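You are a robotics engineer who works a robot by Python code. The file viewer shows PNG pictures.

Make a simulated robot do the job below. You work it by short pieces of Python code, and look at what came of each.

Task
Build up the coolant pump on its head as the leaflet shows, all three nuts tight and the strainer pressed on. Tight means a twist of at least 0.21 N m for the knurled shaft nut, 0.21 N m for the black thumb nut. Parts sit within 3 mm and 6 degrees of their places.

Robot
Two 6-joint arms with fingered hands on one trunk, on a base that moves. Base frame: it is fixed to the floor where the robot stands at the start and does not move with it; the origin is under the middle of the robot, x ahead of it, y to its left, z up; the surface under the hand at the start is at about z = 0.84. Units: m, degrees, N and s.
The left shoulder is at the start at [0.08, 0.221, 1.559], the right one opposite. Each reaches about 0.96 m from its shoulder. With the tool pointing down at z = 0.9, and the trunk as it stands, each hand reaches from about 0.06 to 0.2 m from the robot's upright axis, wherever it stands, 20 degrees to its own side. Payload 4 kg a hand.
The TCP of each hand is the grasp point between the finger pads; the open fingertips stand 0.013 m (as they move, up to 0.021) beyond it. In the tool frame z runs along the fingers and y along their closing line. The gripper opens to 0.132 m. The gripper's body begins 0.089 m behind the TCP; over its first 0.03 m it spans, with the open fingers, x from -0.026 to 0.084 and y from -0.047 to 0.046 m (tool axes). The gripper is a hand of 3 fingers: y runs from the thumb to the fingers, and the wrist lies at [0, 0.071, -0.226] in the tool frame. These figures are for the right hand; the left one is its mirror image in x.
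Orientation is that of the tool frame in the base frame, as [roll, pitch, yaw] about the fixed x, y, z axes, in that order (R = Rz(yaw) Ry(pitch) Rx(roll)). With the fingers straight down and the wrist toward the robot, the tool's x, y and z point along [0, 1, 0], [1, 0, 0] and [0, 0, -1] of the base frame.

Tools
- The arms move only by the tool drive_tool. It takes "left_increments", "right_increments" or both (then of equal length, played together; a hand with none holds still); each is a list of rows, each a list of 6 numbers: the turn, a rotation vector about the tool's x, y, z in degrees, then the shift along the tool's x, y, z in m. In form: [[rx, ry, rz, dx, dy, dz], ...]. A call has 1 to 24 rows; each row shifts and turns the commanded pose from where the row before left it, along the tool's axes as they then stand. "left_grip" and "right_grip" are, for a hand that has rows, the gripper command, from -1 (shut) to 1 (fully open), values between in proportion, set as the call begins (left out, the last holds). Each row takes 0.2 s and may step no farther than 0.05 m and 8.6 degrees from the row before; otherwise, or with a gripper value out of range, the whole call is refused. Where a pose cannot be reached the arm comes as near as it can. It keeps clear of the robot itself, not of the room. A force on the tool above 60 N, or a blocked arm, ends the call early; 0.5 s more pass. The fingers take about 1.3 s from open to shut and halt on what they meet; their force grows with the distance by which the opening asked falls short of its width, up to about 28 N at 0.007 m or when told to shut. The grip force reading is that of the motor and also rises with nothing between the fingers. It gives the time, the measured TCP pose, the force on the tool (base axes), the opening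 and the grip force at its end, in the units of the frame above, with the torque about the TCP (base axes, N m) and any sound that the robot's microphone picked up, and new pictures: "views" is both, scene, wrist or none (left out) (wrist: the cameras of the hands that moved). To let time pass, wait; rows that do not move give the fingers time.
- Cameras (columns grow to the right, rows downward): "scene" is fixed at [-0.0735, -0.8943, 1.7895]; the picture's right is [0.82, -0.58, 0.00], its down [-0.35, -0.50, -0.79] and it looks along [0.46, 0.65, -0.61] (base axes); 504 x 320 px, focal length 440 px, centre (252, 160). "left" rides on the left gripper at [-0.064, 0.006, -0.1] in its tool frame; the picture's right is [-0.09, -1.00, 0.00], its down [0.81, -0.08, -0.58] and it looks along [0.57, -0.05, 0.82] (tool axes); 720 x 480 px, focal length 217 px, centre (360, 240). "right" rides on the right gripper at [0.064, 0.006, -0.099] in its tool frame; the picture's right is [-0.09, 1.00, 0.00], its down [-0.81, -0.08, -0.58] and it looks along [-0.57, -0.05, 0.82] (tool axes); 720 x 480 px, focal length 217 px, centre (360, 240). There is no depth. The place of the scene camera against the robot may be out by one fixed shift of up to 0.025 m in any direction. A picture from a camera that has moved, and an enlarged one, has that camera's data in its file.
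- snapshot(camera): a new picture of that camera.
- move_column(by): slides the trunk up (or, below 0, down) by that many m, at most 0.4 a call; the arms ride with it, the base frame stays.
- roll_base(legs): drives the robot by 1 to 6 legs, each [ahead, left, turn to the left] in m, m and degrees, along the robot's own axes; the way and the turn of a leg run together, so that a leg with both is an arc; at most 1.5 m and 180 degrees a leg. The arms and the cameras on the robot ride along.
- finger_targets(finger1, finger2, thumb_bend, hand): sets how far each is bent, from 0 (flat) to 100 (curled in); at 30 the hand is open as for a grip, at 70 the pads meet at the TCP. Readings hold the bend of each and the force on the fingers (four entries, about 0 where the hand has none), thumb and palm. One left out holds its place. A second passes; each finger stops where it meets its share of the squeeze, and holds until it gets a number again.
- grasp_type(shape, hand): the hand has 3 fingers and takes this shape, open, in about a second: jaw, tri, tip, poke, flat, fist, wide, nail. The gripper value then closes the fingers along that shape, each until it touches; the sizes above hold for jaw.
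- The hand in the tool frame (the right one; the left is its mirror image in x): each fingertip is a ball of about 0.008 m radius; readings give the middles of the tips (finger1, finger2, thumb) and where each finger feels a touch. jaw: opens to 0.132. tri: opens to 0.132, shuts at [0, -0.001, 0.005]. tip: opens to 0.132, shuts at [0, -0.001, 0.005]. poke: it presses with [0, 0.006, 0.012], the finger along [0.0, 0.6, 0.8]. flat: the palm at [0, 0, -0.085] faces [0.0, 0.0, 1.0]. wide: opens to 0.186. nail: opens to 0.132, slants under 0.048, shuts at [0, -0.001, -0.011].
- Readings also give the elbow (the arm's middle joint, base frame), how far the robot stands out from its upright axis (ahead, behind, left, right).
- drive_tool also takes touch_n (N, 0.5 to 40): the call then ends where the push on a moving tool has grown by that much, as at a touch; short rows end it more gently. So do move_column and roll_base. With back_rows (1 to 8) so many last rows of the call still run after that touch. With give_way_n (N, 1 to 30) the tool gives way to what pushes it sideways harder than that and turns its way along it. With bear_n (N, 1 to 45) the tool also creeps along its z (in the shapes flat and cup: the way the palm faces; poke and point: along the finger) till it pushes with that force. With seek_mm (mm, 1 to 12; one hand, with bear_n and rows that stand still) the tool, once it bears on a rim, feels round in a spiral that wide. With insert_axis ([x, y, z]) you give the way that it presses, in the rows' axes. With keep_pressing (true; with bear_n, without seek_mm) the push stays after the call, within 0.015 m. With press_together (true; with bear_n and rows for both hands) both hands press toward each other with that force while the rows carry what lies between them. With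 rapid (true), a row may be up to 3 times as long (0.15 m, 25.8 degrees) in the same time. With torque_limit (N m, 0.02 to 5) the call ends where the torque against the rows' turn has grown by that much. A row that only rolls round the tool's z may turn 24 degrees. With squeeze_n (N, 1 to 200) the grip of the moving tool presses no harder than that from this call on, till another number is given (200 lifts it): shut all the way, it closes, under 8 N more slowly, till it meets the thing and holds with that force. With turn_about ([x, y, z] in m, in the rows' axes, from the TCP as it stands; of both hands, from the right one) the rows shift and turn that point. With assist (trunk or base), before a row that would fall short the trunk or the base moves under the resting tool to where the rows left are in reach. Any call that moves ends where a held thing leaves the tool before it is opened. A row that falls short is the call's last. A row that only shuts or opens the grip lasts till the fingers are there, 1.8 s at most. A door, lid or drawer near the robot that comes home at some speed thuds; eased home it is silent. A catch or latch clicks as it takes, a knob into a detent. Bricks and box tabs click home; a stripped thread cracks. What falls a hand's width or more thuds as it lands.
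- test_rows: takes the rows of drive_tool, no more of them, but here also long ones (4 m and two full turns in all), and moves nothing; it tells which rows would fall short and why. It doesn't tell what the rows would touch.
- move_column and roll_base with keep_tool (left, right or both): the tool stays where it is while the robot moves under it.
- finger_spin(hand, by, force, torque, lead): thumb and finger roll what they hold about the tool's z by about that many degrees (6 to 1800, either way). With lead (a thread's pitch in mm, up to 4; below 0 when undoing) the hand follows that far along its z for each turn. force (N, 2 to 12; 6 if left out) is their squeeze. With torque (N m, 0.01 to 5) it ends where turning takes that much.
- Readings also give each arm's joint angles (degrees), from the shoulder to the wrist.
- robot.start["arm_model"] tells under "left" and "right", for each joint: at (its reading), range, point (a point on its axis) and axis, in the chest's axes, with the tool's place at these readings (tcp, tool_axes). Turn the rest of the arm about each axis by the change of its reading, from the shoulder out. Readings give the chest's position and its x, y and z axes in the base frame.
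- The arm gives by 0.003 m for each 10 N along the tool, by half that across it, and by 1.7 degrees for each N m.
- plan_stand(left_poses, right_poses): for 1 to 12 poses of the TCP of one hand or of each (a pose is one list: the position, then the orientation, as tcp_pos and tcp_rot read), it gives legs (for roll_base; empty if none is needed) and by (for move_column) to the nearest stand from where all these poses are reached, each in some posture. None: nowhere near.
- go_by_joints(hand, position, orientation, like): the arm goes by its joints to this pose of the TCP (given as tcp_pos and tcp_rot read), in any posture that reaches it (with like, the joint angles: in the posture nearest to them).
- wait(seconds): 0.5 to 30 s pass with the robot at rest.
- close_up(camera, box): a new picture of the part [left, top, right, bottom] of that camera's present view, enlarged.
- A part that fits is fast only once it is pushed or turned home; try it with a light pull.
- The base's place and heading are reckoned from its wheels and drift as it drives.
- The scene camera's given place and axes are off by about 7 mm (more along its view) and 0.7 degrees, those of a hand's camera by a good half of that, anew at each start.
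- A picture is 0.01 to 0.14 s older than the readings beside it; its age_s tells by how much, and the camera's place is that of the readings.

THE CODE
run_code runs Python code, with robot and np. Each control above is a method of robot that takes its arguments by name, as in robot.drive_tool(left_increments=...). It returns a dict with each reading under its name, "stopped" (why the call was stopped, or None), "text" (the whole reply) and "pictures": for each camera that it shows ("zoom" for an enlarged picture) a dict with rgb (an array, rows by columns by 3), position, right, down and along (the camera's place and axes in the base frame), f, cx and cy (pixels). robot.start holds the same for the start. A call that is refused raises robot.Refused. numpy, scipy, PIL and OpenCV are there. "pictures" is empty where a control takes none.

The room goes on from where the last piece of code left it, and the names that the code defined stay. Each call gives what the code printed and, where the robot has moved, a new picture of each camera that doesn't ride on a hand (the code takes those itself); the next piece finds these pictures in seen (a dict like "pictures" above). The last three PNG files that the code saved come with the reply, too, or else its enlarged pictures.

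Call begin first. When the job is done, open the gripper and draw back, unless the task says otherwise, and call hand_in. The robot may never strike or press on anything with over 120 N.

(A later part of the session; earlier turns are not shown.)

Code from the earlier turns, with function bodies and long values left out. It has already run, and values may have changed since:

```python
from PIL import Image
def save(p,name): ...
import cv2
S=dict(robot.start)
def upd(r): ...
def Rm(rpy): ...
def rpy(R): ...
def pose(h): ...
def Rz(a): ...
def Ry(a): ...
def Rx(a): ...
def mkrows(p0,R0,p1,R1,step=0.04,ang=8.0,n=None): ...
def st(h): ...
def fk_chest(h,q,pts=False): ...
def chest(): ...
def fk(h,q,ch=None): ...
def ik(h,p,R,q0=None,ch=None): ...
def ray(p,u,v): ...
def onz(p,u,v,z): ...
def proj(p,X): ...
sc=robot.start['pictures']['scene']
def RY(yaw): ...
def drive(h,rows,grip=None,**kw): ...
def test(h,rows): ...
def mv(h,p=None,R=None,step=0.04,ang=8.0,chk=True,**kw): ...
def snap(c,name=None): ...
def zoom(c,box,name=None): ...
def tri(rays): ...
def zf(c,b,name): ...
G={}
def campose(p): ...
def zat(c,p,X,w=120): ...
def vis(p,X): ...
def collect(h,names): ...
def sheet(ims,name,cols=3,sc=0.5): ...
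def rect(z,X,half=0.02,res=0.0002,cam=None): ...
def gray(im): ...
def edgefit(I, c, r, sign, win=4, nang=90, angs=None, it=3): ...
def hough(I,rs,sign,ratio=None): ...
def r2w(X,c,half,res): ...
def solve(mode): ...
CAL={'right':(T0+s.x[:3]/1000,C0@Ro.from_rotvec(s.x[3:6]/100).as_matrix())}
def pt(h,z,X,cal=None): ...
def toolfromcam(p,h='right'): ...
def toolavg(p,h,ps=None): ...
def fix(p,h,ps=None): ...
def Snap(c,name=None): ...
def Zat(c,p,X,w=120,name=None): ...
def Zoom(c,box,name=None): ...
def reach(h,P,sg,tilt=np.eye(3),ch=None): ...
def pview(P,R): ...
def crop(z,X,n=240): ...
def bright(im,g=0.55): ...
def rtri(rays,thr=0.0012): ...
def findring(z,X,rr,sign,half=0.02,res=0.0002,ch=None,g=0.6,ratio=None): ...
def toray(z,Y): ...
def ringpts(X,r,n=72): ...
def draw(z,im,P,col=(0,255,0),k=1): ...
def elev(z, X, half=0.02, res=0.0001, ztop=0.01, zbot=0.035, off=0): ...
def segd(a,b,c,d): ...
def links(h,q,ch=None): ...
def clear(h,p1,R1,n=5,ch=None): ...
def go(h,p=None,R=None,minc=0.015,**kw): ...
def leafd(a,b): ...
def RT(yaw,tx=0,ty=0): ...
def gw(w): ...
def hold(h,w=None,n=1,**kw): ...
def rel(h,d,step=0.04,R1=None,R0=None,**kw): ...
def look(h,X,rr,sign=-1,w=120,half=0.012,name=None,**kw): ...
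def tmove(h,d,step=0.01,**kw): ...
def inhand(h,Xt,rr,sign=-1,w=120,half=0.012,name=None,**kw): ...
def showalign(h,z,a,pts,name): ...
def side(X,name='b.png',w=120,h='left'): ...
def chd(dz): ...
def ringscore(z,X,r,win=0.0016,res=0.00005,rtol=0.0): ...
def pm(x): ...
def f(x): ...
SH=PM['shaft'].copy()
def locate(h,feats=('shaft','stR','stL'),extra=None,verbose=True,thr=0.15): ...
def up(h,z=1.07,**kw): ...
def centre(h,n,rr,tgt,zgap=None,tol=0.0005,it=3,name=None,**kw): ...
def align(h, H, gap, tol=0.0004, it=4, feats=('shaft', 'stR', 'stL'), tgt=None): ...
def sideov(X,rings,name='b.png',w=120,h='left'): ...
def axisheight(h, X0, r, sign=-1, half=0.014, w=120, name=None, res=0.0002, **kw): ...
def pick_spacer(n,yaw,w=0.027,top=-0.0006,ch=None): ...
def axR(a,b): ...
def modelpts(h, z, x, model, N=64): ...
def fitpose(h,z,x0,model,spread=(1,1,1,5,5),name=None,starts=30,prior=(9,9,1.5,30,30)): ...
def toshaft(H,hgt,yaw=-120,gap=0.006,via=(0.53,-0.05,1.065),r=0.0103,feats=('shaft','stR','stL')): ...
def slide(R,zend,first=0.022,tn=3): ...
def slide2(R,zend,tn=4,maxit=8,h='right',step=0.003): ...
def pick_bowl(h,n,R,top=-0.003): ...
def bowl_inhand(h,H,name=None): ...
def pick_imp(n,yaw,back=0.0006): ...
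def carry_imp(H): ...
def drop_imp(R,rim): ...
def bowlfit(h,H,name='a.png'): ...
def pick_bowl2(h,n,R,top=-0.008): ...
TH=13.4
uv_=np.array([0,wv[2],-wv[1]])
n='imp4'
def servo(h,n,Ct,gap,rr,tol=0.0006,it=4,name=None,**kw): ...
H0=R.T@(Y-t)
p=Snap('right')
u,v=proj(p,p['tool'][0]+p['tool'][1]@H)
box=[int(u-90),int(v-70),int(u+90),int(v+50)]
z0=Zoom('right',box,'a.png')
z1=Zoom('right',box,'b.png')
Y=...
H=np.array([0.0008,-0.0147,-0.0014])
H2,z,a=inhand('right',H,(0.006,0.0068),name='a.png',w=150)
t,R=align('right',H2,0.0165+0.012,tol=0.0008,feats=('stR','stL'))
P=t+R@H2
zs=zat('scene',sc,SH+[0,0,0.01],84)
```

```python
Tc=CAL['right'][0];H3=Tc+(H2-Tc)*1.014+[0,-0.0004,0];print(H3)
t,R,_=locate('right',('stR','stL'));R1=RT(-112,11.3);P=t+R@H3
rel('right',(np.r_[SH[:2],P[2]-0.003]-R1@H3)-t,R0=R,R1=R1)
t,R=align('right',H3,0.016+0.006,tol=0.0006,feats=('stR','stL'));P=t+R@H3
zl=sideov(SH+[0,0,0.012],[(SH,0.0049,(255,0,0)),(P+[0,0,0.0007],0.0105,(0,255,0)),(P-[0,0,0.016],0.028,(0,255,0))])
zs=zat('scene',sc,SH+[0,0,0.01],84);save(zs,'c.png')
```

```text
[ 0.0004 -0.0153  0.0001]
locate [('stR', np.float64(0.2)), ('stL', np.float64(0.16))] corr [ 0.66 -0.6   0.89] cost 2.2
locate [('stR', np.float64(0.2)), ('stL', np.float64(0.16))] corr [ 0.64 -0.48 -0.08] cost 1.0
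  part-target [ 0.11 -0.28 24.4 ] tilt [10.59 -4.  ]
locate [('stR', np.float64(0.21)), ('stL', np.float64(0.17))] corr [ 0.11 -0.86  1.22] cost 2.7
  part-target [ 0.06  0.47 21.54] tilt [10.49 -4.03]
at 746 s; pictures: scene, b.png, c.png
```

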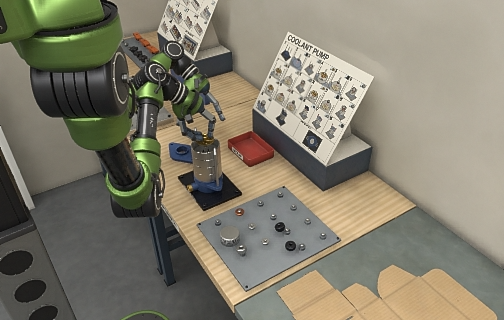

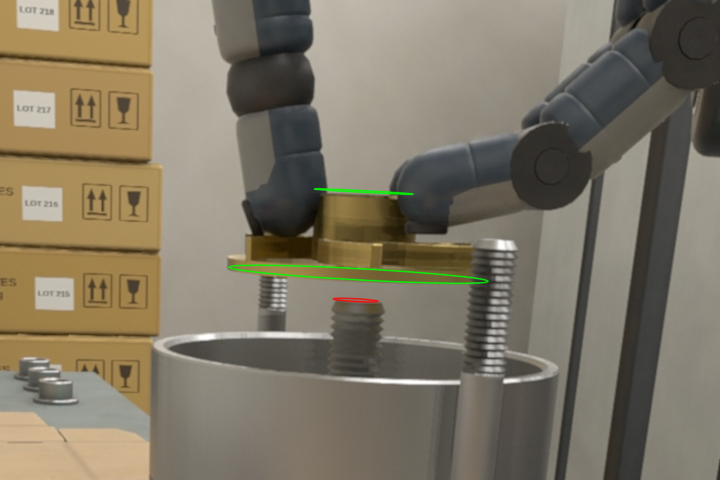

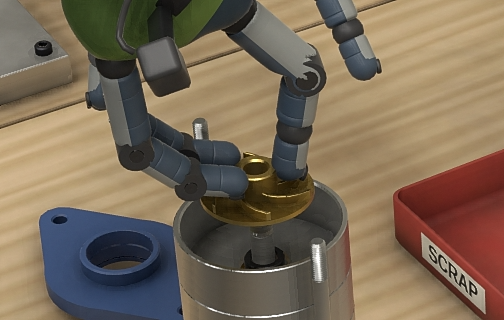

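```python
r=rel('right',[0,0,-0.021],step=0.0015,R0=R,touch_n=3);hold('right',n=3);st('right');print(S['right_mean force'])
zl=side(SH,'b.png')
```

```text
right pos [0.4413 0.1067 1.0199] rot [-168.7, 0.2, -111.8] F [0.1, -0.6, -1.6] T [-0.06, -0.01, 0.01] w 0.0181 gf 6.7 J [-55.5, 12.8, 0.0, 102.6, -50.0, -96.3, -117.2] stop None
[1.13, -0.19, -0.68]
at 750 s; pictures: scene, b.png
```

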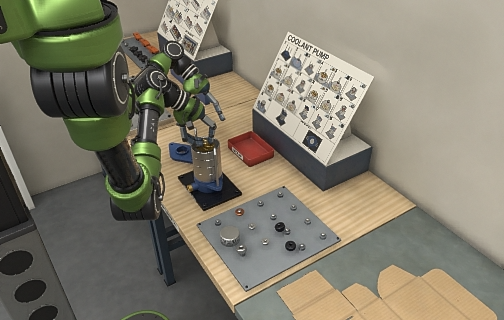

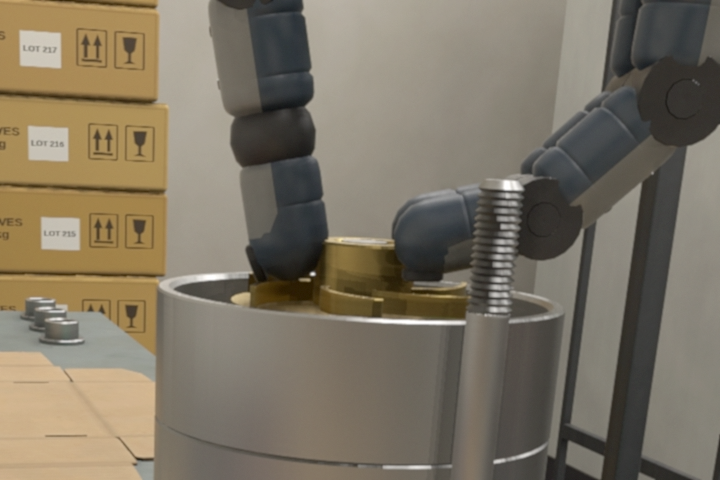

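```python
r=rel('right',[0,0,-0.004],step=0.0015,R0=R,touch_n=3)
upd(robot.finger_targets(thumb_bend=47,hand='right'));print(S['right_fingertips'],S['right_finger forces'])
rel('right',0.002*(R@uv_),R0=R)
zl=side(SH,'b.png')
up('right',1.07);upd(robot.grasp_type(shape='tip',hand='right'))
go('right',[0.455,0.1,1.07],RY(-115))
P=axisheight('right',np.r_[SH[:2],1.006],0.0105,sign=1,name='a.png')
```

```text
[[0.0118, -0.0017, -0.0034], [-0.0116, -0.0026, -0.0031], [-0.0006, -0.047, 0.0052]] [0.1, 0.0, 0.0, 0.0, 0.0, 0.0]
locate [('shaft', np.float64(0.24)), ('stR', np.float64(0.24)), ('stL', np.float64(0.15))] corr [-0.05 -0.62  0.33] cost 1.0
ring r 0.0105 e 0.45 height 1.0044 side off [ 0.42 -0.24]
at 758 s; pictures: scene, b.png, a.png
```

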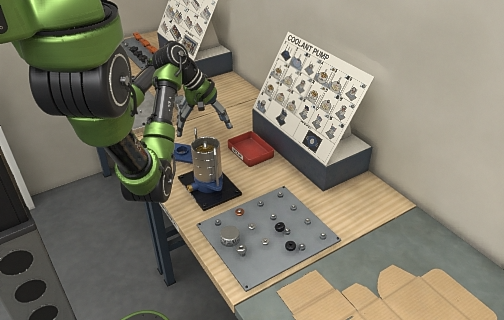

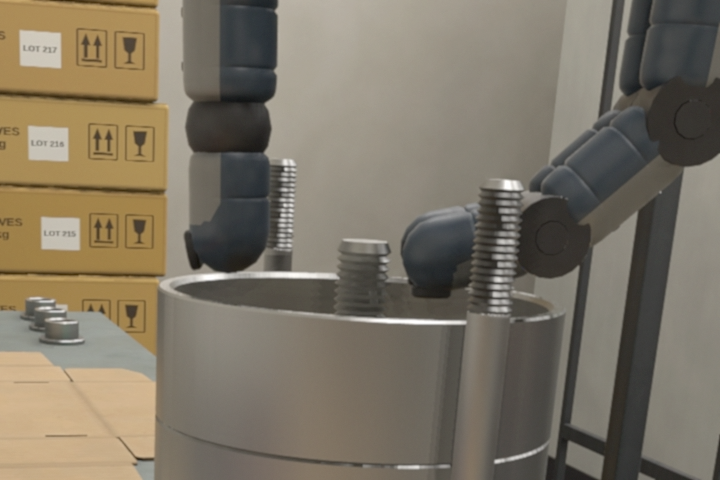

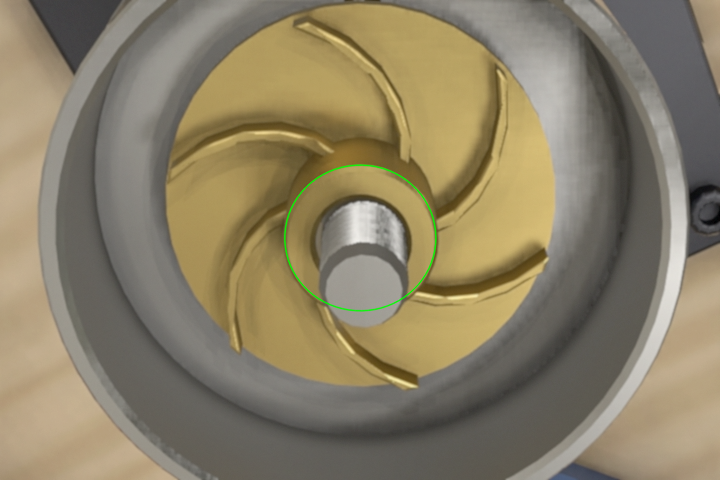

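```python
def pick_washer(n,yaw,od,rr,sq=4,back=0.001):
    R=RY(yaw);drive('right',[[0]*6],grip=gw(od+0.009),squeeze_n=sq)
    go('right',G[n]+[0.002,0,0.07],R);go('right',G[n]+[0.002,0,0.028],R,step=0.02)
    k=od/2+0.008;cy=(k-np.sqrt(k*k-0.012**2))/2-0.0003
    e=centre('right',n,rr,[0,cy],zgap=0.016,tol=0.0006,ch=0)
    r=tmove('right',[0,0,0.019],step=0.002,touch_n=2.5);st('right')
    tmove('right',[0,0,-back])
    Y,z,a=look('right',G[n],rr,ch=0,name='a.png');t,R=z['tool'];e=R.T@(Y-t)
    drive('right',[[0]*6],grip=-1,squeeze_n=sq);hold('right',n=4);print(S['right_finger forces'],S['right_fingertips'],S.get('right_touch'))
    tmove('right',[0,0,-0.003],step=0.0015);upd(robot.wait(seconds=1.5));print(S['right_finger forces'],S['right_fingertips'],S.get('right_touch'))
    H,z,a=inhand('right',[0,cy,e[2]],rr,name='b.png',ch=0)
    zl=side(G[n],'c.png')
    return H
go('right',[0.50,-0.06,1.06],RY(-108))
print(clear('right',G['cu'],RY(-100)))
H=pick_washer('cu',-100,0.028,(0.0058,0.0072))
```

```text
(np.float64(0.034), 'wrist', 'stR')
seen [ 0.4572 -0.0709  0.8611] r 0.0069 e 0.02 in tool [ 1.0602  2.5486 28.2673] tilt [-0.06 -0.02]
seen [ 0.4584 -0.0708  0.8611] r 0.0069 e 0.02 in tool [ 1.2464  2.7294 15.863 ] tilt [-0.    0.11]
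seen [ 0.458  -0.0704  0.8611] r 0.0070 e 0.01 in tool [-0.9733  1.6326 16.0494] tilt [0.01 0.09]
!! stopped in row 10 (right hand): the force on the tool changed by as much as was asked; the commanded pose now lies on the row's line, as far along as the tool got
STOPPED stopped in row 10 (right hand): the force on the tool changed by as much as was asked; the commanded pose now lies on the row's line, as far along as the tool got
right pos [ 0.4591 -0.0701  0.8633] rot [179.9, 0.1, -100.1] F [0.3, -0.7, 0.6] T [0.01, -0.03, 0.01] w 0.0375 gf 0.0 J [-27.9, -5.3, 0.0, 100.4, -26.1, -64.0, -137.0] stop stopped in row 10 (right hand): the force on the tool changed by as much as was asked; the commanded pose now lies on the row's line, as far along as the tool got
seen [ 0.458  -0.0701  0.8611] r 0.0069 e 0.07 in tool [ 0.572  -0.0906  2.3593] tilt [-0.04  0.12]
[2.1, 1.5, 0.0, 0.1, 3.5, 0.0] [[0.0116, 0.0168, 0.0053], [-0.0126, 0.0182, 0.0051], [-0.0007, -0.0189, 0.0037]] [[0.0071, 0.0122, 0.0046], [-0.0081, 0.0123, 0.0042], [0.0006, -0.0119, 0.0064]]
[1.8, 1.1, 0.0, 0.0, 2.4, 0.1] [[0.0119, 0.0163, 0.0055], [-0.0118, 0.0169, 0.0042], [-0.0002, -0.0177, 0.0028]] [[0.0068, 0.0111, 0.0062], [-0.0078, 0.0106, 0.0062], [-0.0004, -0.0114, 0.0083]]
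seen [ 0.458  -0.0705  0.8646] r 0.0063 e 0.70 in tool [1.7202 0.4237 2.3563] tilt [0.01 0.1 ]
at 774 s; pictures: scene, a.png, b.png, c.png
```

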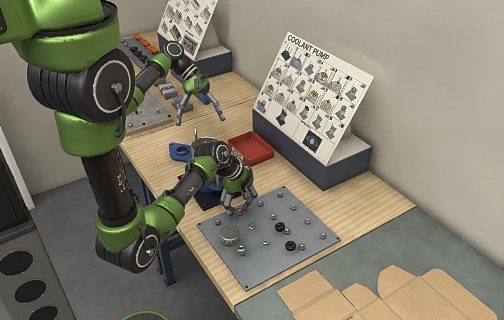

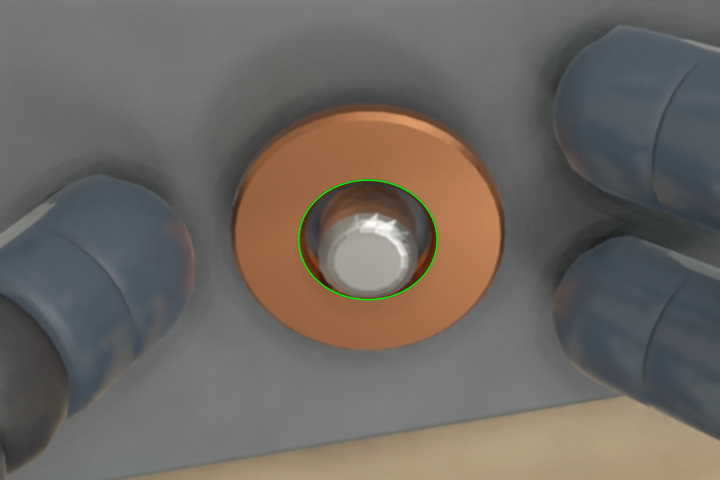

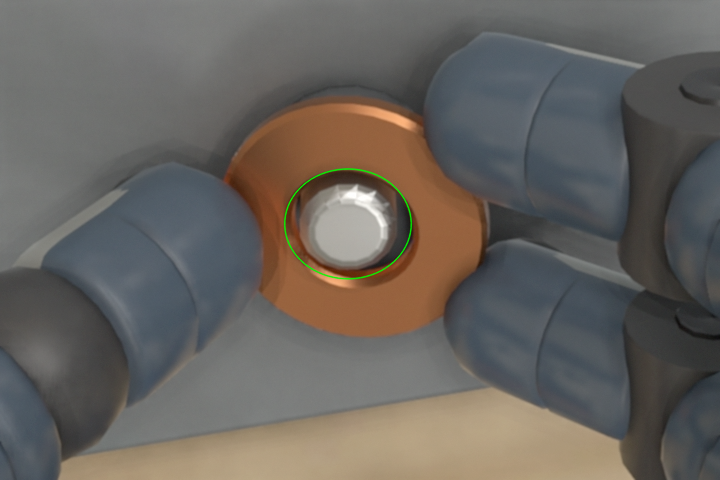

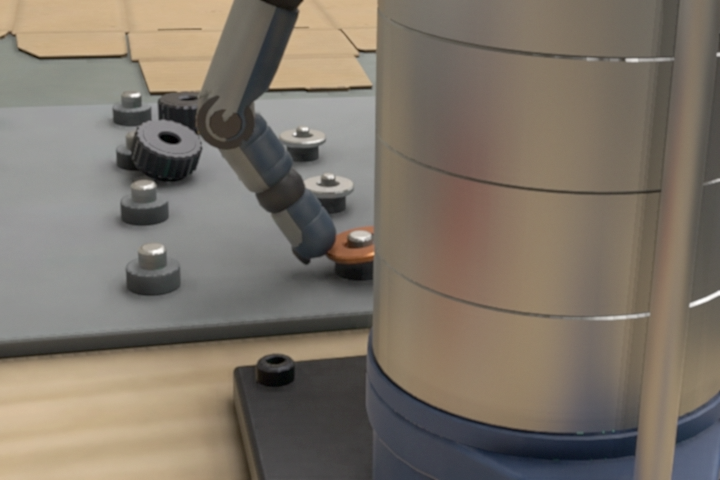

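```python
tmove('right',[0,0,0.002]);hold('right',0.04);up('right',0.90)
drive('right',[[0]*6],grip=0.0,squeeze_n=8)
def setf(f,tb,h='right',k=3):
    for i in range(k):
        upd(robot.finger_targets(finger1=f,finger2=f,thumb_bend=tb,hand=h))
        if abs(S[h+'_bend'][0]-f)<0.6 and abs(S[h+'_bend'][2]-tb)<0.6 and i>0: break
    hold(h,n=2);print(S[h+'_bend'],S[h+'_fingertips'])
setf(78,44)
def geom(od,th,Fm):
    w=np.array([0,np.sin(np.radians(th)),np.cos(np.radians(th))]);u=np.array([0,w[2],-w[1]]);k=od/2+0.008
    return Fm-np.sqrt(k*k-0.012**2)*u,u,w
TH=10.5;Fm=np.mean(S['right_fingertips'][:2],0);Fm[0]=0;Cc,uv_,wv=geom(0.028,TH,Fm);print(Cc,'thumb lower than fingers by',(np.array(S['right_fingertips'][2])-Fm)@wv)
n='cu';R=RT(-100,TH);RC=(0.0065,0.0072)
go('right',G[n]-R@Cc+[0,0,0.025],R,step=0.015,minc=0.005)
t,R=servo('right',n,Cc-0.002*uv_,0.012,RC,ch=0,name='a.png')
zl=side(G[n],'c.png')
```

```text
[78.0, 78.0, 44.0] [[0.0117, -0.0051, -0.0064], [-0.0117, -0.0043, -0.0046], [0.0003, -0.0519, 0.0041]]
[ 0.     -0.0228 -0.0021] thumb lower than fingers by 0.0008377303093846055
seen [ 0.4566 -0.0707  0.8611] r 0.0069 e 0.23 in tool [ -0.8142 -16.7001  20.8153] tilt [10.25 -1.9 ]
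   d [ -3.66   1.41 -11.69]
seen [ 0.457  -0.0701  0.8611] r 0.0069 e 0.25 in tool [ -0.5129 -22.4555  10.0776] tilt [10.24 -1.94]
   d [-0.06  0.49 -0.08]
at 785 s; pictures: scene, a.png, c.png
```

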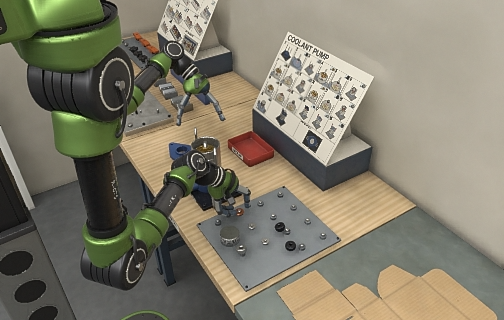

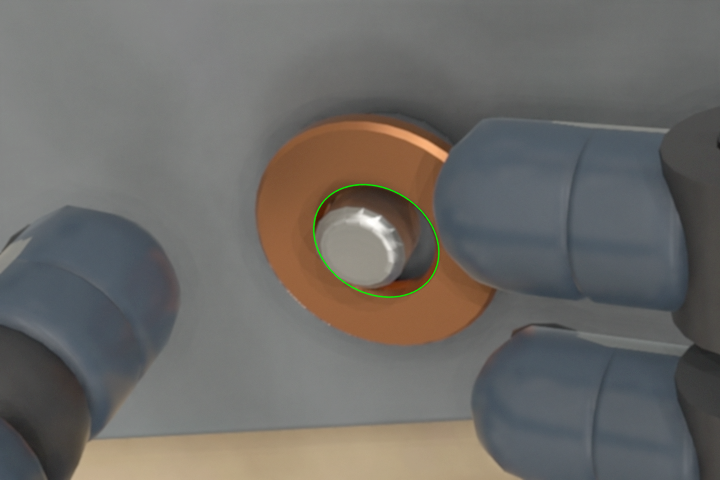

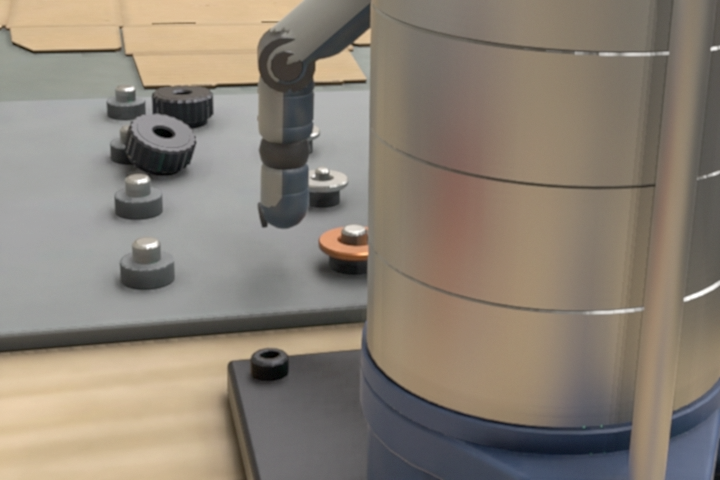

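```python
r=rel('right',[0,0,-0.020],R0=R,step=0.0015,touch_n=2.5);st('right');print(S['right_fingertips'],S['right_touch'],S['right_finger forces'])
Y,z,a=look('right',G[n],RC,ch=0,name='a.png');t,R=z['tool'];print('ball depth under top',[round((Y[2]-(t+R@f)[2])*1000,1) for f in S['right_fingertips']],(t+R@Cc-Y)*1000)
zl=side(G[n],'c.png')
```

```text
!! stopped in row 14 (right hand): the force on the tool changed by as much as was asked; the commanded pose now lies on the row's line, as far along as the tool got
STOPPED stopped in row 14 (right hand): the force on the tool changed by as much as was asked; the commanded pose now lies on the row's line, as far along as the tool got
right pos [ 0.4327 -0.0661  0.8506] rot [-169.5, -0.1, -99.8] F [0.3, 0.1, 0.1] T [0.0, -0.05, 0.01] w 0.0337 gf 0.1 J [-35.7, -12.4, 0.0, 102.3, -41.1, -57.2, -121.9] stop stopped in row 14 (right hand): the force on the tool changed by as much as was asked; the commanded pose now lies on the row's line, as far along as the tool got
[[0.0117, -0.0051, -0.0064], [-0.0117, -0.0043, -0.0046], [-0.0002, -0.0518, 0.0033]] [[0.007, 0.0114, 0.0057], [-0.0085, 0.0117, 0.0049], [-0.0009, -0.0123, 0.0074]] [0.0, 0.1, 0.1, 0.0, 0.2, 0.0]
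seen [ 0.4567 -0.0696  0.8611] r 0.0069 e 0.21 in tool [ -0.0684 -25.6294  -6.1915] tilt [10.25 -1.92]
ball depth under top [np.float64(3.5), np.float64(5.5), np.float64(4.6)] [-1.9992  0.2644 -4.4933]
at 789 s; pictures: scene, a.png, c.png
```

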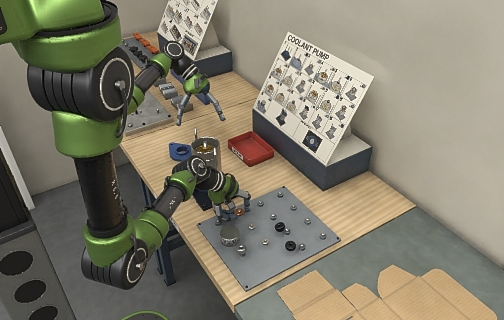

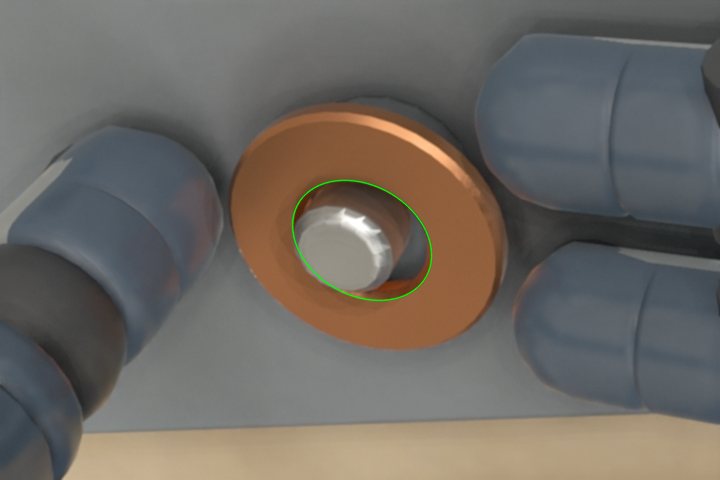

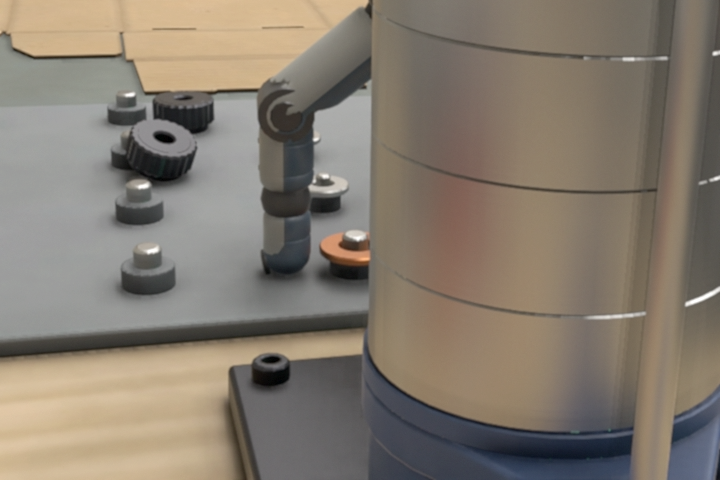

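```python
rel('right',-0.0042*(R@uv_)+[0,0,0.0018],R0=R,step=0.0015)
Y,z,a=look('right',G[n],RC,ch=0);t,R=z['tool'];print((t+R@Cc-Y)*1000)
for i in range(2):
    r=upd(robot.finger_targets(thumb_bend=56,hand='right'));print(r['stopped'],S['right_fingertips'],S['right_touch'],S['right_finger forces'],S['right_contact_force'])
Y,z,a=look('right',G[n],RC,ch=0,name='a.png');t,R=z['tool'];H0=R.T@(Y-t)
rel('right',[0,0,0.003],R0=R,step=0.0015);upd(robot.wait(seconds=2));st('right');print(S['right_finger forces'],S['right_fingertips'],S.get('right_touch'),S['right_mean force'])
H,z,a=inhand('right',H0,RC,name='b.png',ch=0)
zl=side(G[n],'c.png')
```

```text
seen [ 0.4561 -0.0701  0.8611] r 0.0069 e 0.24 in tool [  0.493  -22.4335  -5.0141] tilt [10.23 -1.93]
[ 0.9814  0.3229 -2.7559]
None [[0.0124, -0.0062, -0.0044], [-0.0116, -0.006, -0.0057], [-0.0002, -0.0401, 0.0037]] [[0.0081, -0.01, -0.003], [-0.0078, -0.0107, -0.0035], [0.0001, -0.0367, 0.0061]] [2.7, 3.0, 0.0, 0.0, 9.5, 0.1] [2.7, -1.2, 2.8]
None [[0.0113, -0.0059, -0.0052], [-0.0119, -0.0061, -0.0068], [-0.0002, -0.0401, 0.0037]] [[0.0075, -0.0103, -0.0047], [-0.008, -0.0106, -0.0042], [0.0002, -0.0369, 0.0053]] [2.8, 3.0, 0.0, 0.1, 10.0, 0.0] [2.2, -0.8, 3.2]
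seen [ 0.4565 -0.0704  0.8611] r 0.0070 e 0.27 in tool [  0.7847 -20.7248  -4.7219] tilt [10.43 -1.98]
right pos [ 0.4369 -0.0665  0.8554] rot [-169.7, -0.2, -99.8] F [2.2, -0.1, -0.9] T [-0.01, 0.05, -0.02] w 0.0227 gf 6.8 J [-35.1, -12.0, 0.0, 102.7, -40.4, -57.5, -123.1] stop None
[2.0, 2.8, 0.1, 0.1, 8.0, 0.0] [[0.0113, -0.0059, -0.0052], [-0.0119, -0.0061, -0.0068], [-0.0002, -0.0401, 0.0037]] [[0.0076, -0.0108, -0.0034], [-0.0077, -0.0112, -0.0035], [0.0005, -0.0337, 0.0033]] [3.41, -0.42, -1.47]
seen [ 0.4558 -0.0703  0.8639] r 0.0069 e 0.46 in tool [  0.9376 -20.753   -4.7162] tilt [10.09 -1.95]
at 795 s; pictures: scene, a.png, b.png, c.png
```

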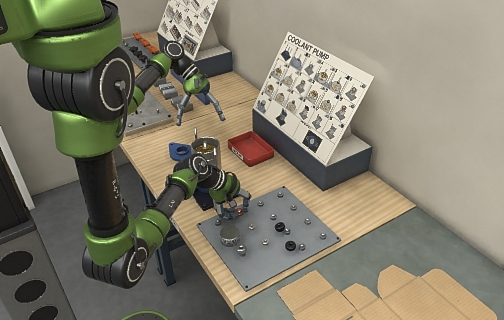

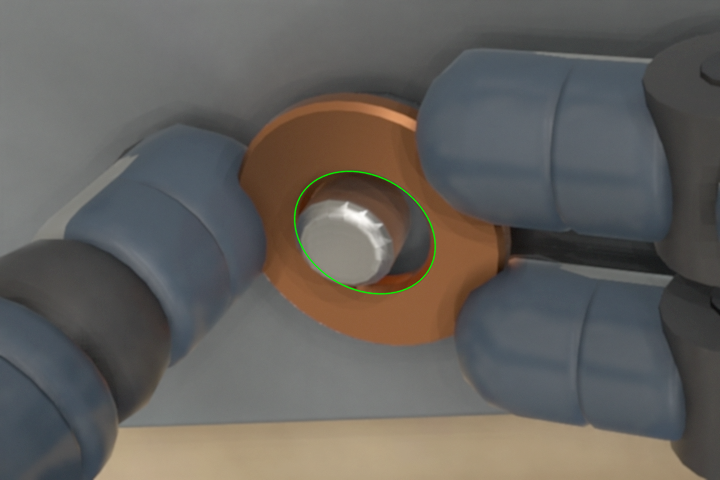

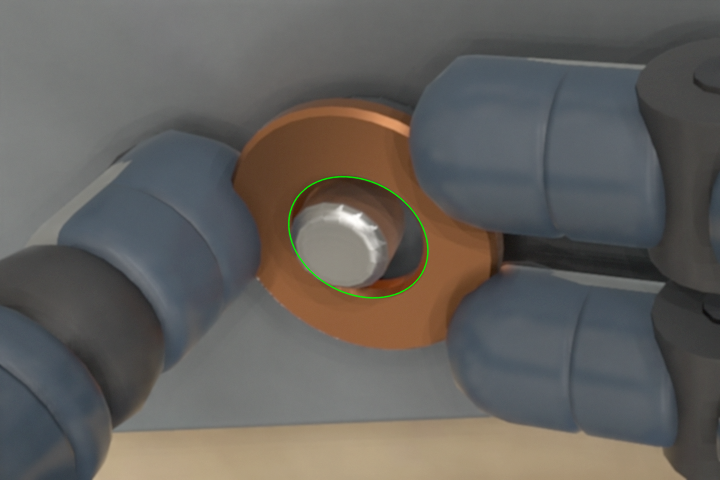

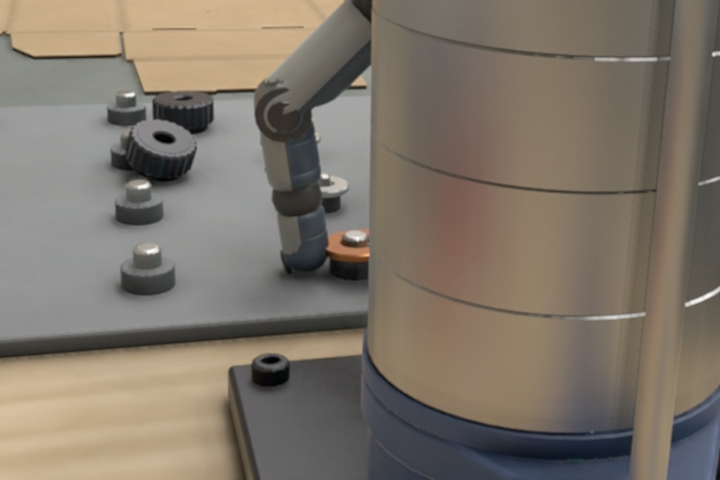

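```python
rel('right',[0.002,-0.0003,0],R0=R);hold('right',n=3);print(S['right_mean force'])
rel('right',[0,0,0.004],R0=R,step=0.002);upd(robot.wait(seconds=3));st('right');print(S['right_finger forces'],S['right_fingertips'],S.get('right_touch'),S['right_mean force'])
H,z,a=inhand('right',H0,RC,name='b.png',ch=0)
zl=side(G[n],'c.png')
```

```text
[-0.02, -0.19, -0.23]
right pos [ 0.4401 -0.067   0.8603] rot [-169.6, -0.1, -99.8] F [-0.6, 0.0, 0.7] T [0.02, 0.0, 0.0] w 0.0224 gf 6.9 J [-34.8, -11.8, 0.0, 103.3, -39.9, -57.9, -124.0] stop None
[3.1, 4.1, 0.0, 0.0, 6.7, 0.1] [[0.0113, -0.0059, -0.0052], [-0.0119, -0.0061, -0.0068], [-0.0002, -0.0401, 0.0037]] [[0.0083, -0.0103, -0.0032], [-0.0077, -0.0105, -0.0043], [-0.0007, -0.0347, 0.0028]] [-0.04, -0.1, -0.2]
seen [ 0.4574 -0.0708  0.8684] r 0.0064 e 0.63 in tool [  1.2985 -19.6473  -4.9196] tilt [10.22 -1.88]
at 801 s; pictures: scene, b.png, c.png
```

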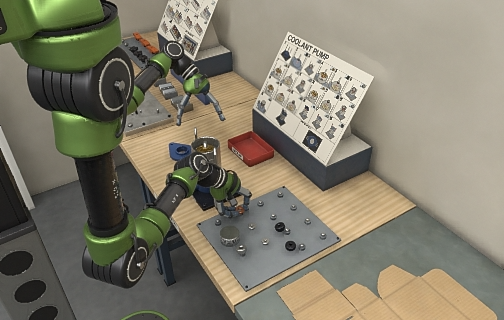

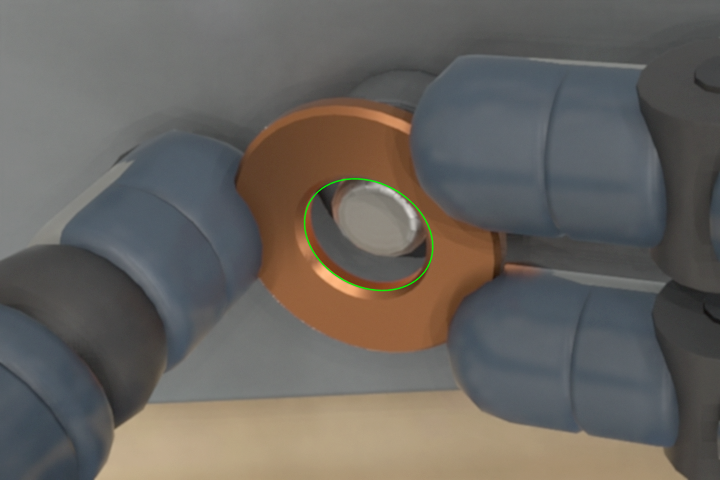

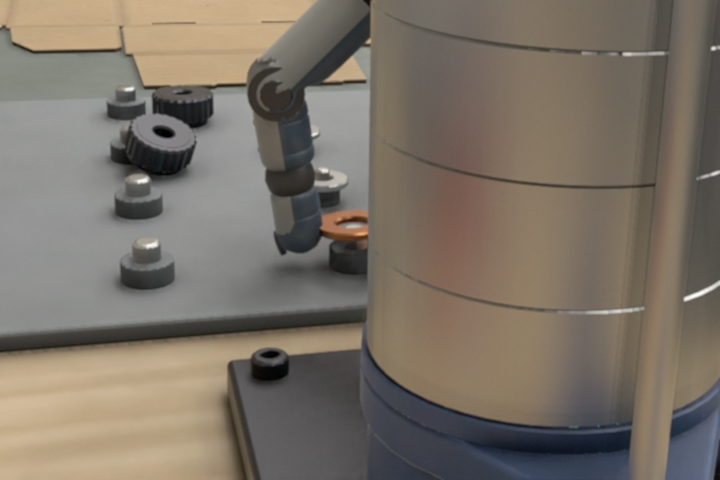

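```python
H=np.array([0.0005,-0.0209,-0.0043])
rel('right',[0,0,0.03],step=0.008)
go('right',[0.45,-0.08,1.07],RT(-105,TH),step=0.025,minc=0.005)
R=RT(-112,TH);go('right',SH-R@H+[0,0,0.04],R,step=0.02);st('right')
MW=[(0.0069,0,'top'),(0.0131,0,'top'),(0.0138,0.0007,'top'),(0.0063,0.0026,'in',0.0066)]
p=Snap('right');t,R=p['tool'];z=Zat('right',p,t+R@H);x=fitpose('right',z,np.r_[H*1000,-TH,0],MW,spread=(.7,.7,1,3,3),name='a.png',starts=12)
t,R=align('right',H,0.003+0.014,tol=0.0008,feats=('shaft','stR','stL'));P=t+R@H
zl=sideov(SH+[0,0,0.012],[(SH,0.0049,(255,0,0)),(P,0.0131,(0,255,0))])
```

```text
right pos [0.436  0.108  1.0519] rot [-169.3, 0.0, -112.0] F [-0.4, -0.6, -0.1] T [0.05, -0.02, -0.03] w 0.0223 gf 7.4 J [-55.9, 14.9, 0.0, 105.7, -50.3, -100.5, -121.0] stop None
fit [(np.float64(-96.9), [1.0, -20.2, -4.7, -12.0, -5.5]), (np.float64(-96.8), [0.9, -20.3, -4.5, -11.7, -5.6]), (np.float64(-96.8), [0.9, -20.3, -4.5, -11.8, -5.6])]
locate [('stR', np.float64(0.2))] corr [ 0.76 -0.47  0.32] cost 1.3
  part-target [ 0.7   0.42 37.36] tilt [ 9.87 -4.02]
locate [('stR', np.float64(0.2)), ('stL', np.float64(0.16))] corr [ 0.36 -0.84 -0.13] cost 1.4
  part-target [ 0.37 -1.25 17.98] tilt [ 9.73 -4.03]
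locate [('stR', np.float64(0.2)), ('stL', np.float64(0.16))] corr [ 0.99 -0.23  0.27] cost 1.5
  part-target [-0.68  0.03 17.26] tilt [ 9.74 -4.04]
at 809 s; pictures: scene, a.png, b.png
```

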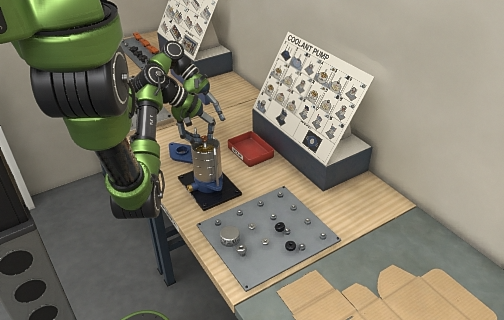

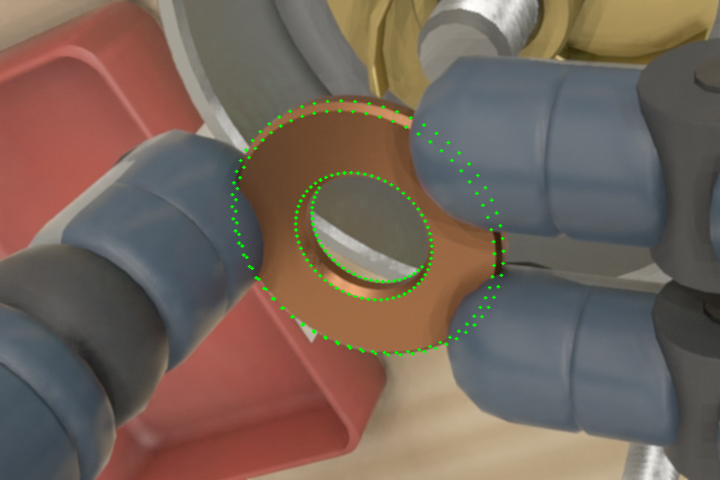

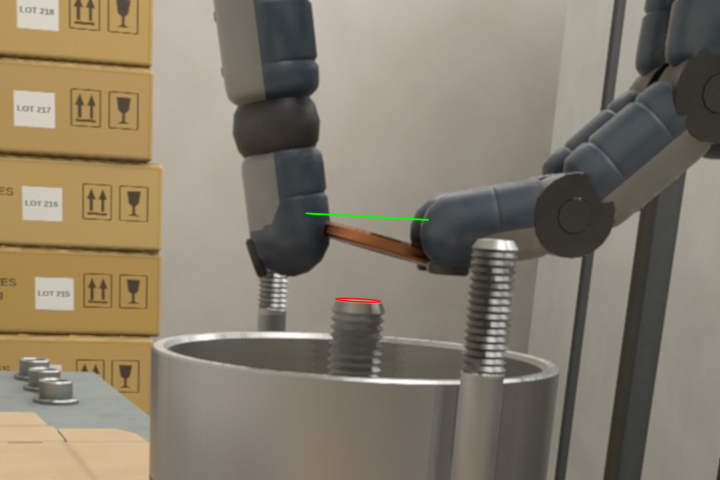

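```python
upd(robot.wait(seconds=1));print(S['right_finger forces'],S['right_fingertips'],S.get('right_touch'))
p=Snap('right');t,R=p['tool'];z=Zat('right',p,t+R@H);x=fitpose('right',z,np.r_[0,-20.5,0,-22,0],MW,spread=(1,1,2,5,4),name='a.png',starts=16,prior=(9,9,4,30,30))
t,R,_=locate('right');P=t+R@(x[:3]/1000);Rp=R@axR(x[3],x[4]);print(P-SH,Rp[:,2])
z=side(SH+[0,0,0.012],None);im=bright(z['rgb'],0.8).copy();draw(z,im,ringpts(SH,0.0049),(255,0,0));draw(z,im,P+ringpts([0,0,0],0.0131)@Rp.T);Image.fromarray(im[::-1,::-1]).save('b.png')
```

```text
[3.9, 5.7, 0.0, 0.1, 4.5, 0.0] [[0.0118, -0.0022, -0.0035], [-0.0121, -0.0025, -0.0043], [0.0005, -0.0362, 0.0042]] [[0.0086, -0.0073, 0.0012], [-0.0082, -0.0073, 0.0017], [0.0002, -0.0307, 0.003]]
fit [(np.float64(-100.3), [0.6, -16.3, -2.2, -0.2, -4.2]), (np.float64(-82.3), [-2.2, -17.8, 2.7, -3.4, -9.3]), (np.float64(-56.7), [-3.2, -19.4, 5.2, -17.5, -15.0])]
locate [('stR', np.float64(0.2)), ('stL', np.float64(0.16))] corr [ 0.86 -0.23  0.32] cost 1.2
[-0.0047  0.0015  0.0144] [ 0.193  -0.0008 -0.9812]
at 810 s; pictures: scene, a.png, b.png
```

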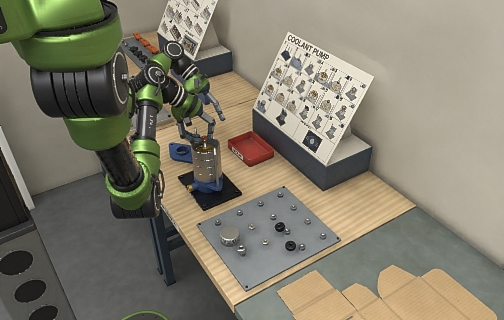

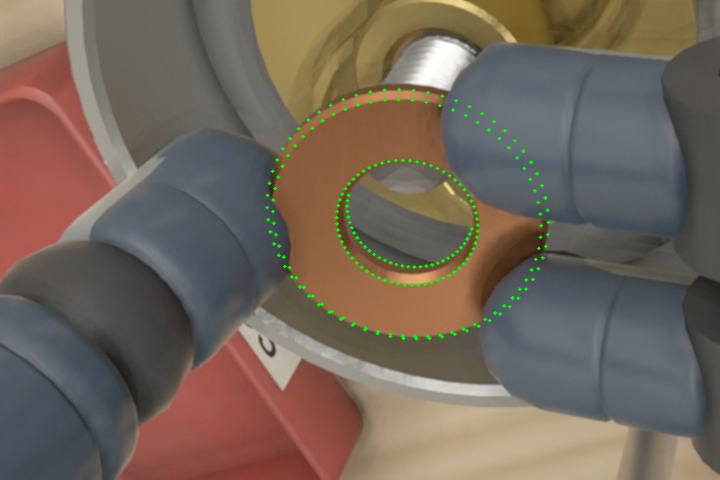

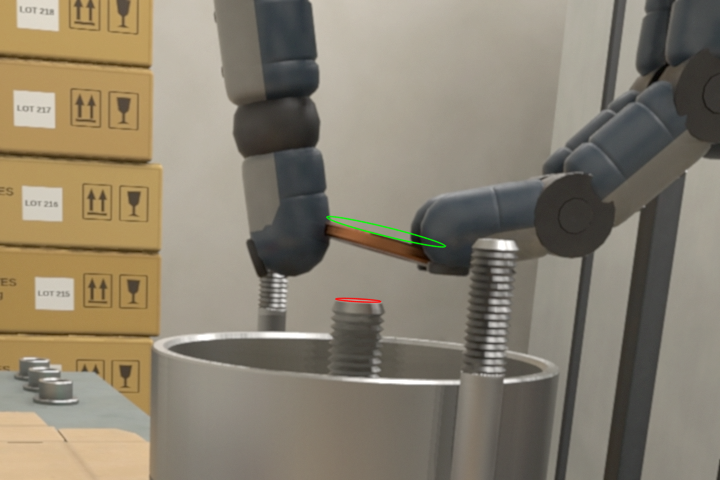

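```python
H=Tc+(x[:3]/1000-Tc)*1.016;print(H)
t,R,_=locate('right');R1=RT(-112,-1.0);P=np.r_[SH[:2],SH[2]+0.016]
rel('right',(P-R1@H)-t,R0=R,R1=R1,step=0.003)
p=Snap('right');t,R=p['tool'];z=Zat('right',p,t+R@H);x2=fitpose('right',z,x,MW,spread=(.5,.5,.7,2,2),name='a.png',starts=12)
H=Tc+(x2[:3]/1000-Tc)*(H[2]-Tc[2])/(x2[2]/1000-Tc[2]);print(H,S['right_touch'])
t,R=align('right',H,0.003+0.007,tol=0.0006,feats=('stR','stL'));P=t+R@H
zl=sideov(SH+[0,0,0.012],[(SH,0.0049,(255,0,0)),(P,0.0131,(0,255,0))])
```

```text
[-0.0004 -0.0166 -0.0005]
locate [('stR', np.float64(0.2)), ('stL', np.float64(0.16))] corr [ 0.86 -0.23  0.32] cost 1.2
fit [(np.float64(-99.8), [0.8, -16.2, -2.4, 2.1, -3.8]), (np.float64(-99.7), [0.6, -16.2, -2.2, 2.2, -4.0]), (np.float64(-97.9), [0.5, -16.4, -2.0, -0.1, -4.3])]
[-0.0004 -0.0166 -0.0005] [[0.0078, -0.007, 0.0026], [-0.0075, -0.0067, 0.0019], [0.0002, -0.0297, 0.0025]]
locate [('stR', np.float64(0.23)), ('stL', np.float64(0.15))] corr [-0.52 -0.71  1.17] cost 2.8
  part-target [ 0.75  0.78 15.17] tilt [-1.17  0.13]
locate [('stR', np.float64(0.23)), ('stL', np.float64(0.17))] corr [ 0.25 -0.91  0.34] cost 1.4
  part-target [ 0.13 -0.36 10.72] tilt [-1.14  0.2 ]
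at 811 s; pictures: scene, a.png, b.png
```

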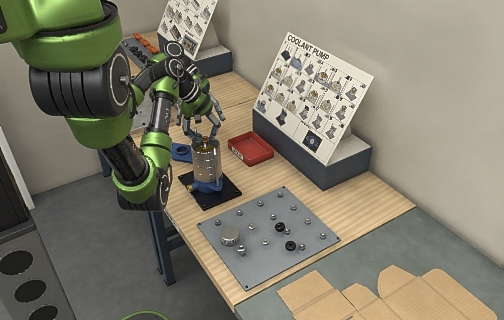

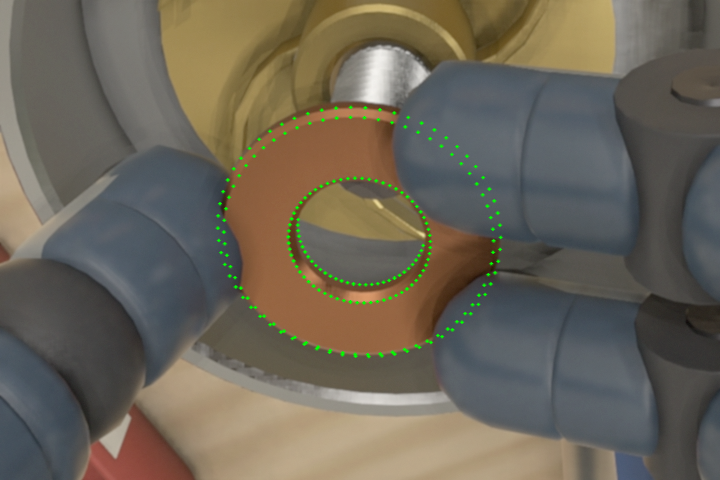

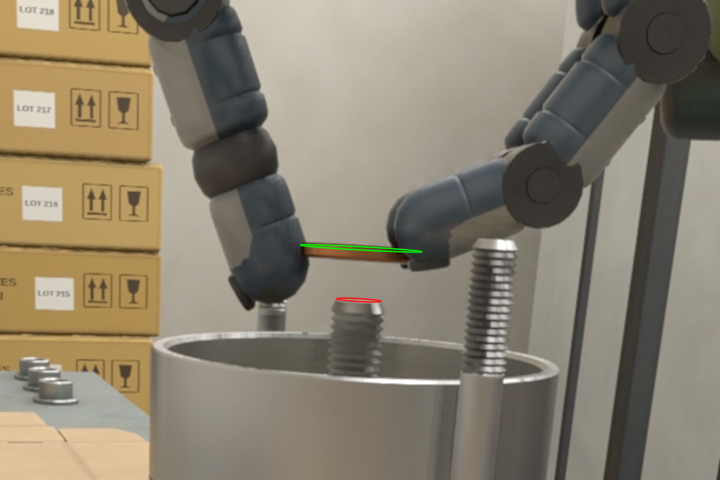

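```python
r=rel('right',[0,0,-0.021],step=0.0015,R0=R,touch_n=3);hold('right',n=3);st('right');print(S['right_mean force'])
zl=side(SH,'b.png')
t,R,_=locate('right');print(t+R@H)
if (t+R@H)[2]<1.016:
    upd(robot.finger_targets(finger1=72.5,finger2=72.5,thumb_bend=50,hand='right'));hold('right',n=3);print(S['right_fingertips'],S['right_finger forces'])
    up('right',1.06);upd(robot.grasp_type(shape='tip',hand='right'))
    go('right',[0.455,0.1,1.065],RY(-115))
    P=axisheight('right',np.r_[SH[:2],1.008],0.0132,sign=0+1,name='a.png',ch=0,half=0.018)
```

```text
right pos [0.4372 0.106  1.0124] rot [178.9, -0.4, -112.0] F [0.0, 1.4, -0.1] T [0.0, 0.02, 0.0] w 0.021 gf 7.3 J [-50.0, 15.1, 0.0, 101.4, -37.4, -100.0, -120.3] stop None
[0.88, 1.45, 0.49]
locate [('shaft', np.float64(0.24)), ('stR', np.float64(0.22)), ('stL', np.float64(0.19))] corr [ 0.57 -0.24  0.9 ] cost 1.7
[0.4536 0.1    1.0125]
[[0.0121, 0.0037, 0.0029], [-0.0119, 0.004, 0.0028], [0.0, -0.0426, 0.0039]] [0.0, 0.1, 0.0, 0.1, 0.0, 0.0]
locate [('shaft', np.float64(0.24)), ('stR', np.float64(0.24))] corr [ 0.51 -0.76 -0.1 ] cost 1.4
ring r 0.0137 e 0.40 height 1.0076 side off [ 0.18 -0.1 ]
at 822 s; pictures: scene, b.png, a.png
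```

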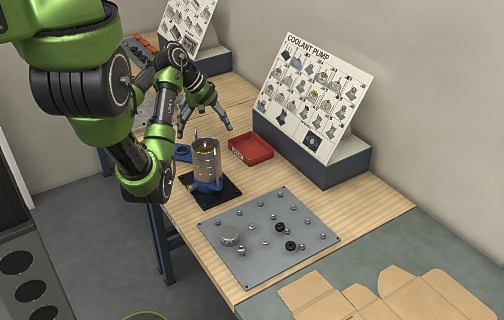

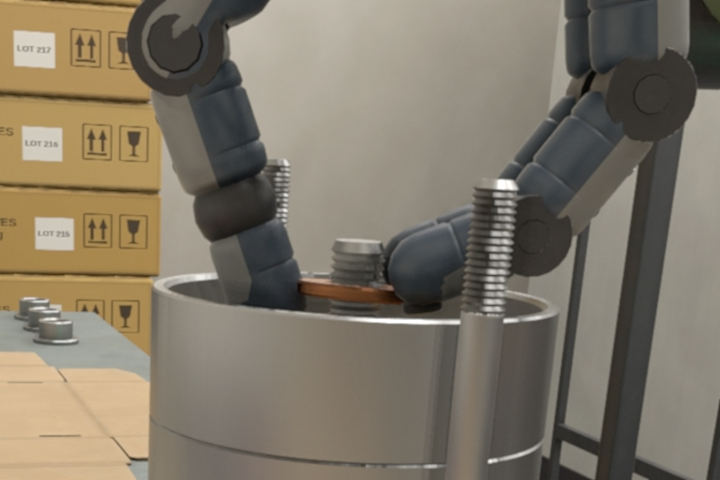

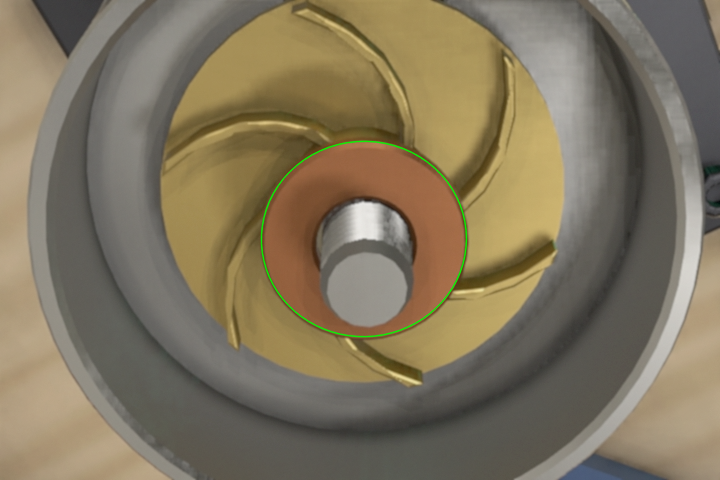

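```python
go('right',[0.46,-0.10,1.05],RY(-112));drive('right',[[0]*6],grip=gw(0.05),squeeze_n=8)
n='kn';KV=[]
for P,R in[(G[n]+[0.002,0,0.05],RY(-110)),(G[n]+[0.02,-0.02,0.05],RY(-150)),(G[n]+[0.03,-0.06,0.04],RT(-120,0,-20))]:
    go('right',P,R);p=Snap('right');KV.append(Zat('right',p,G[n]));st('right')
sheet([bright(z['rgb'],0.9) for z in KV]+[cv2.resize(zat('scene',sc,G[n],84)['rgb'],(720,457))],'a.png',2,1)
```

```text
right pos [ 0.3749 -0.1952  0.9235] rot [180.0, -0.1, -110.0] F [0.0, 0.1, -0.4] T [-0.01, -0.04, 0.0] w 0.0503 gf 0.0 J [-12.2, -22.7, 0.0, 125.1, -21.7, -68.5, -146.0] stop None
right pos [ 0.3975 -0.2213  0.9268] rot [179.7, 0.4, -149.7] F [0.5, 0.1, 0.1] T [-0.01, 0.01, 0.01] w 0.0503 gf 0.1 J [-11.9, -14.2, 0.0, 119.3, -37.2, -90.0, -113.3] stop None
right pos [ 0.4046 -0.2603  0.9145] rot [180.0, 19.7, -120.1] F [-0.4, 0.4, 0.3] T [-0.02, 0.02, 0.03] w 0.0503 gf 0.0 J [17.5, -22.6, 0.0, 121.3, 8.0, -55.4, -162.0] stop None
at 831 s; pictures: scene, a.png
```

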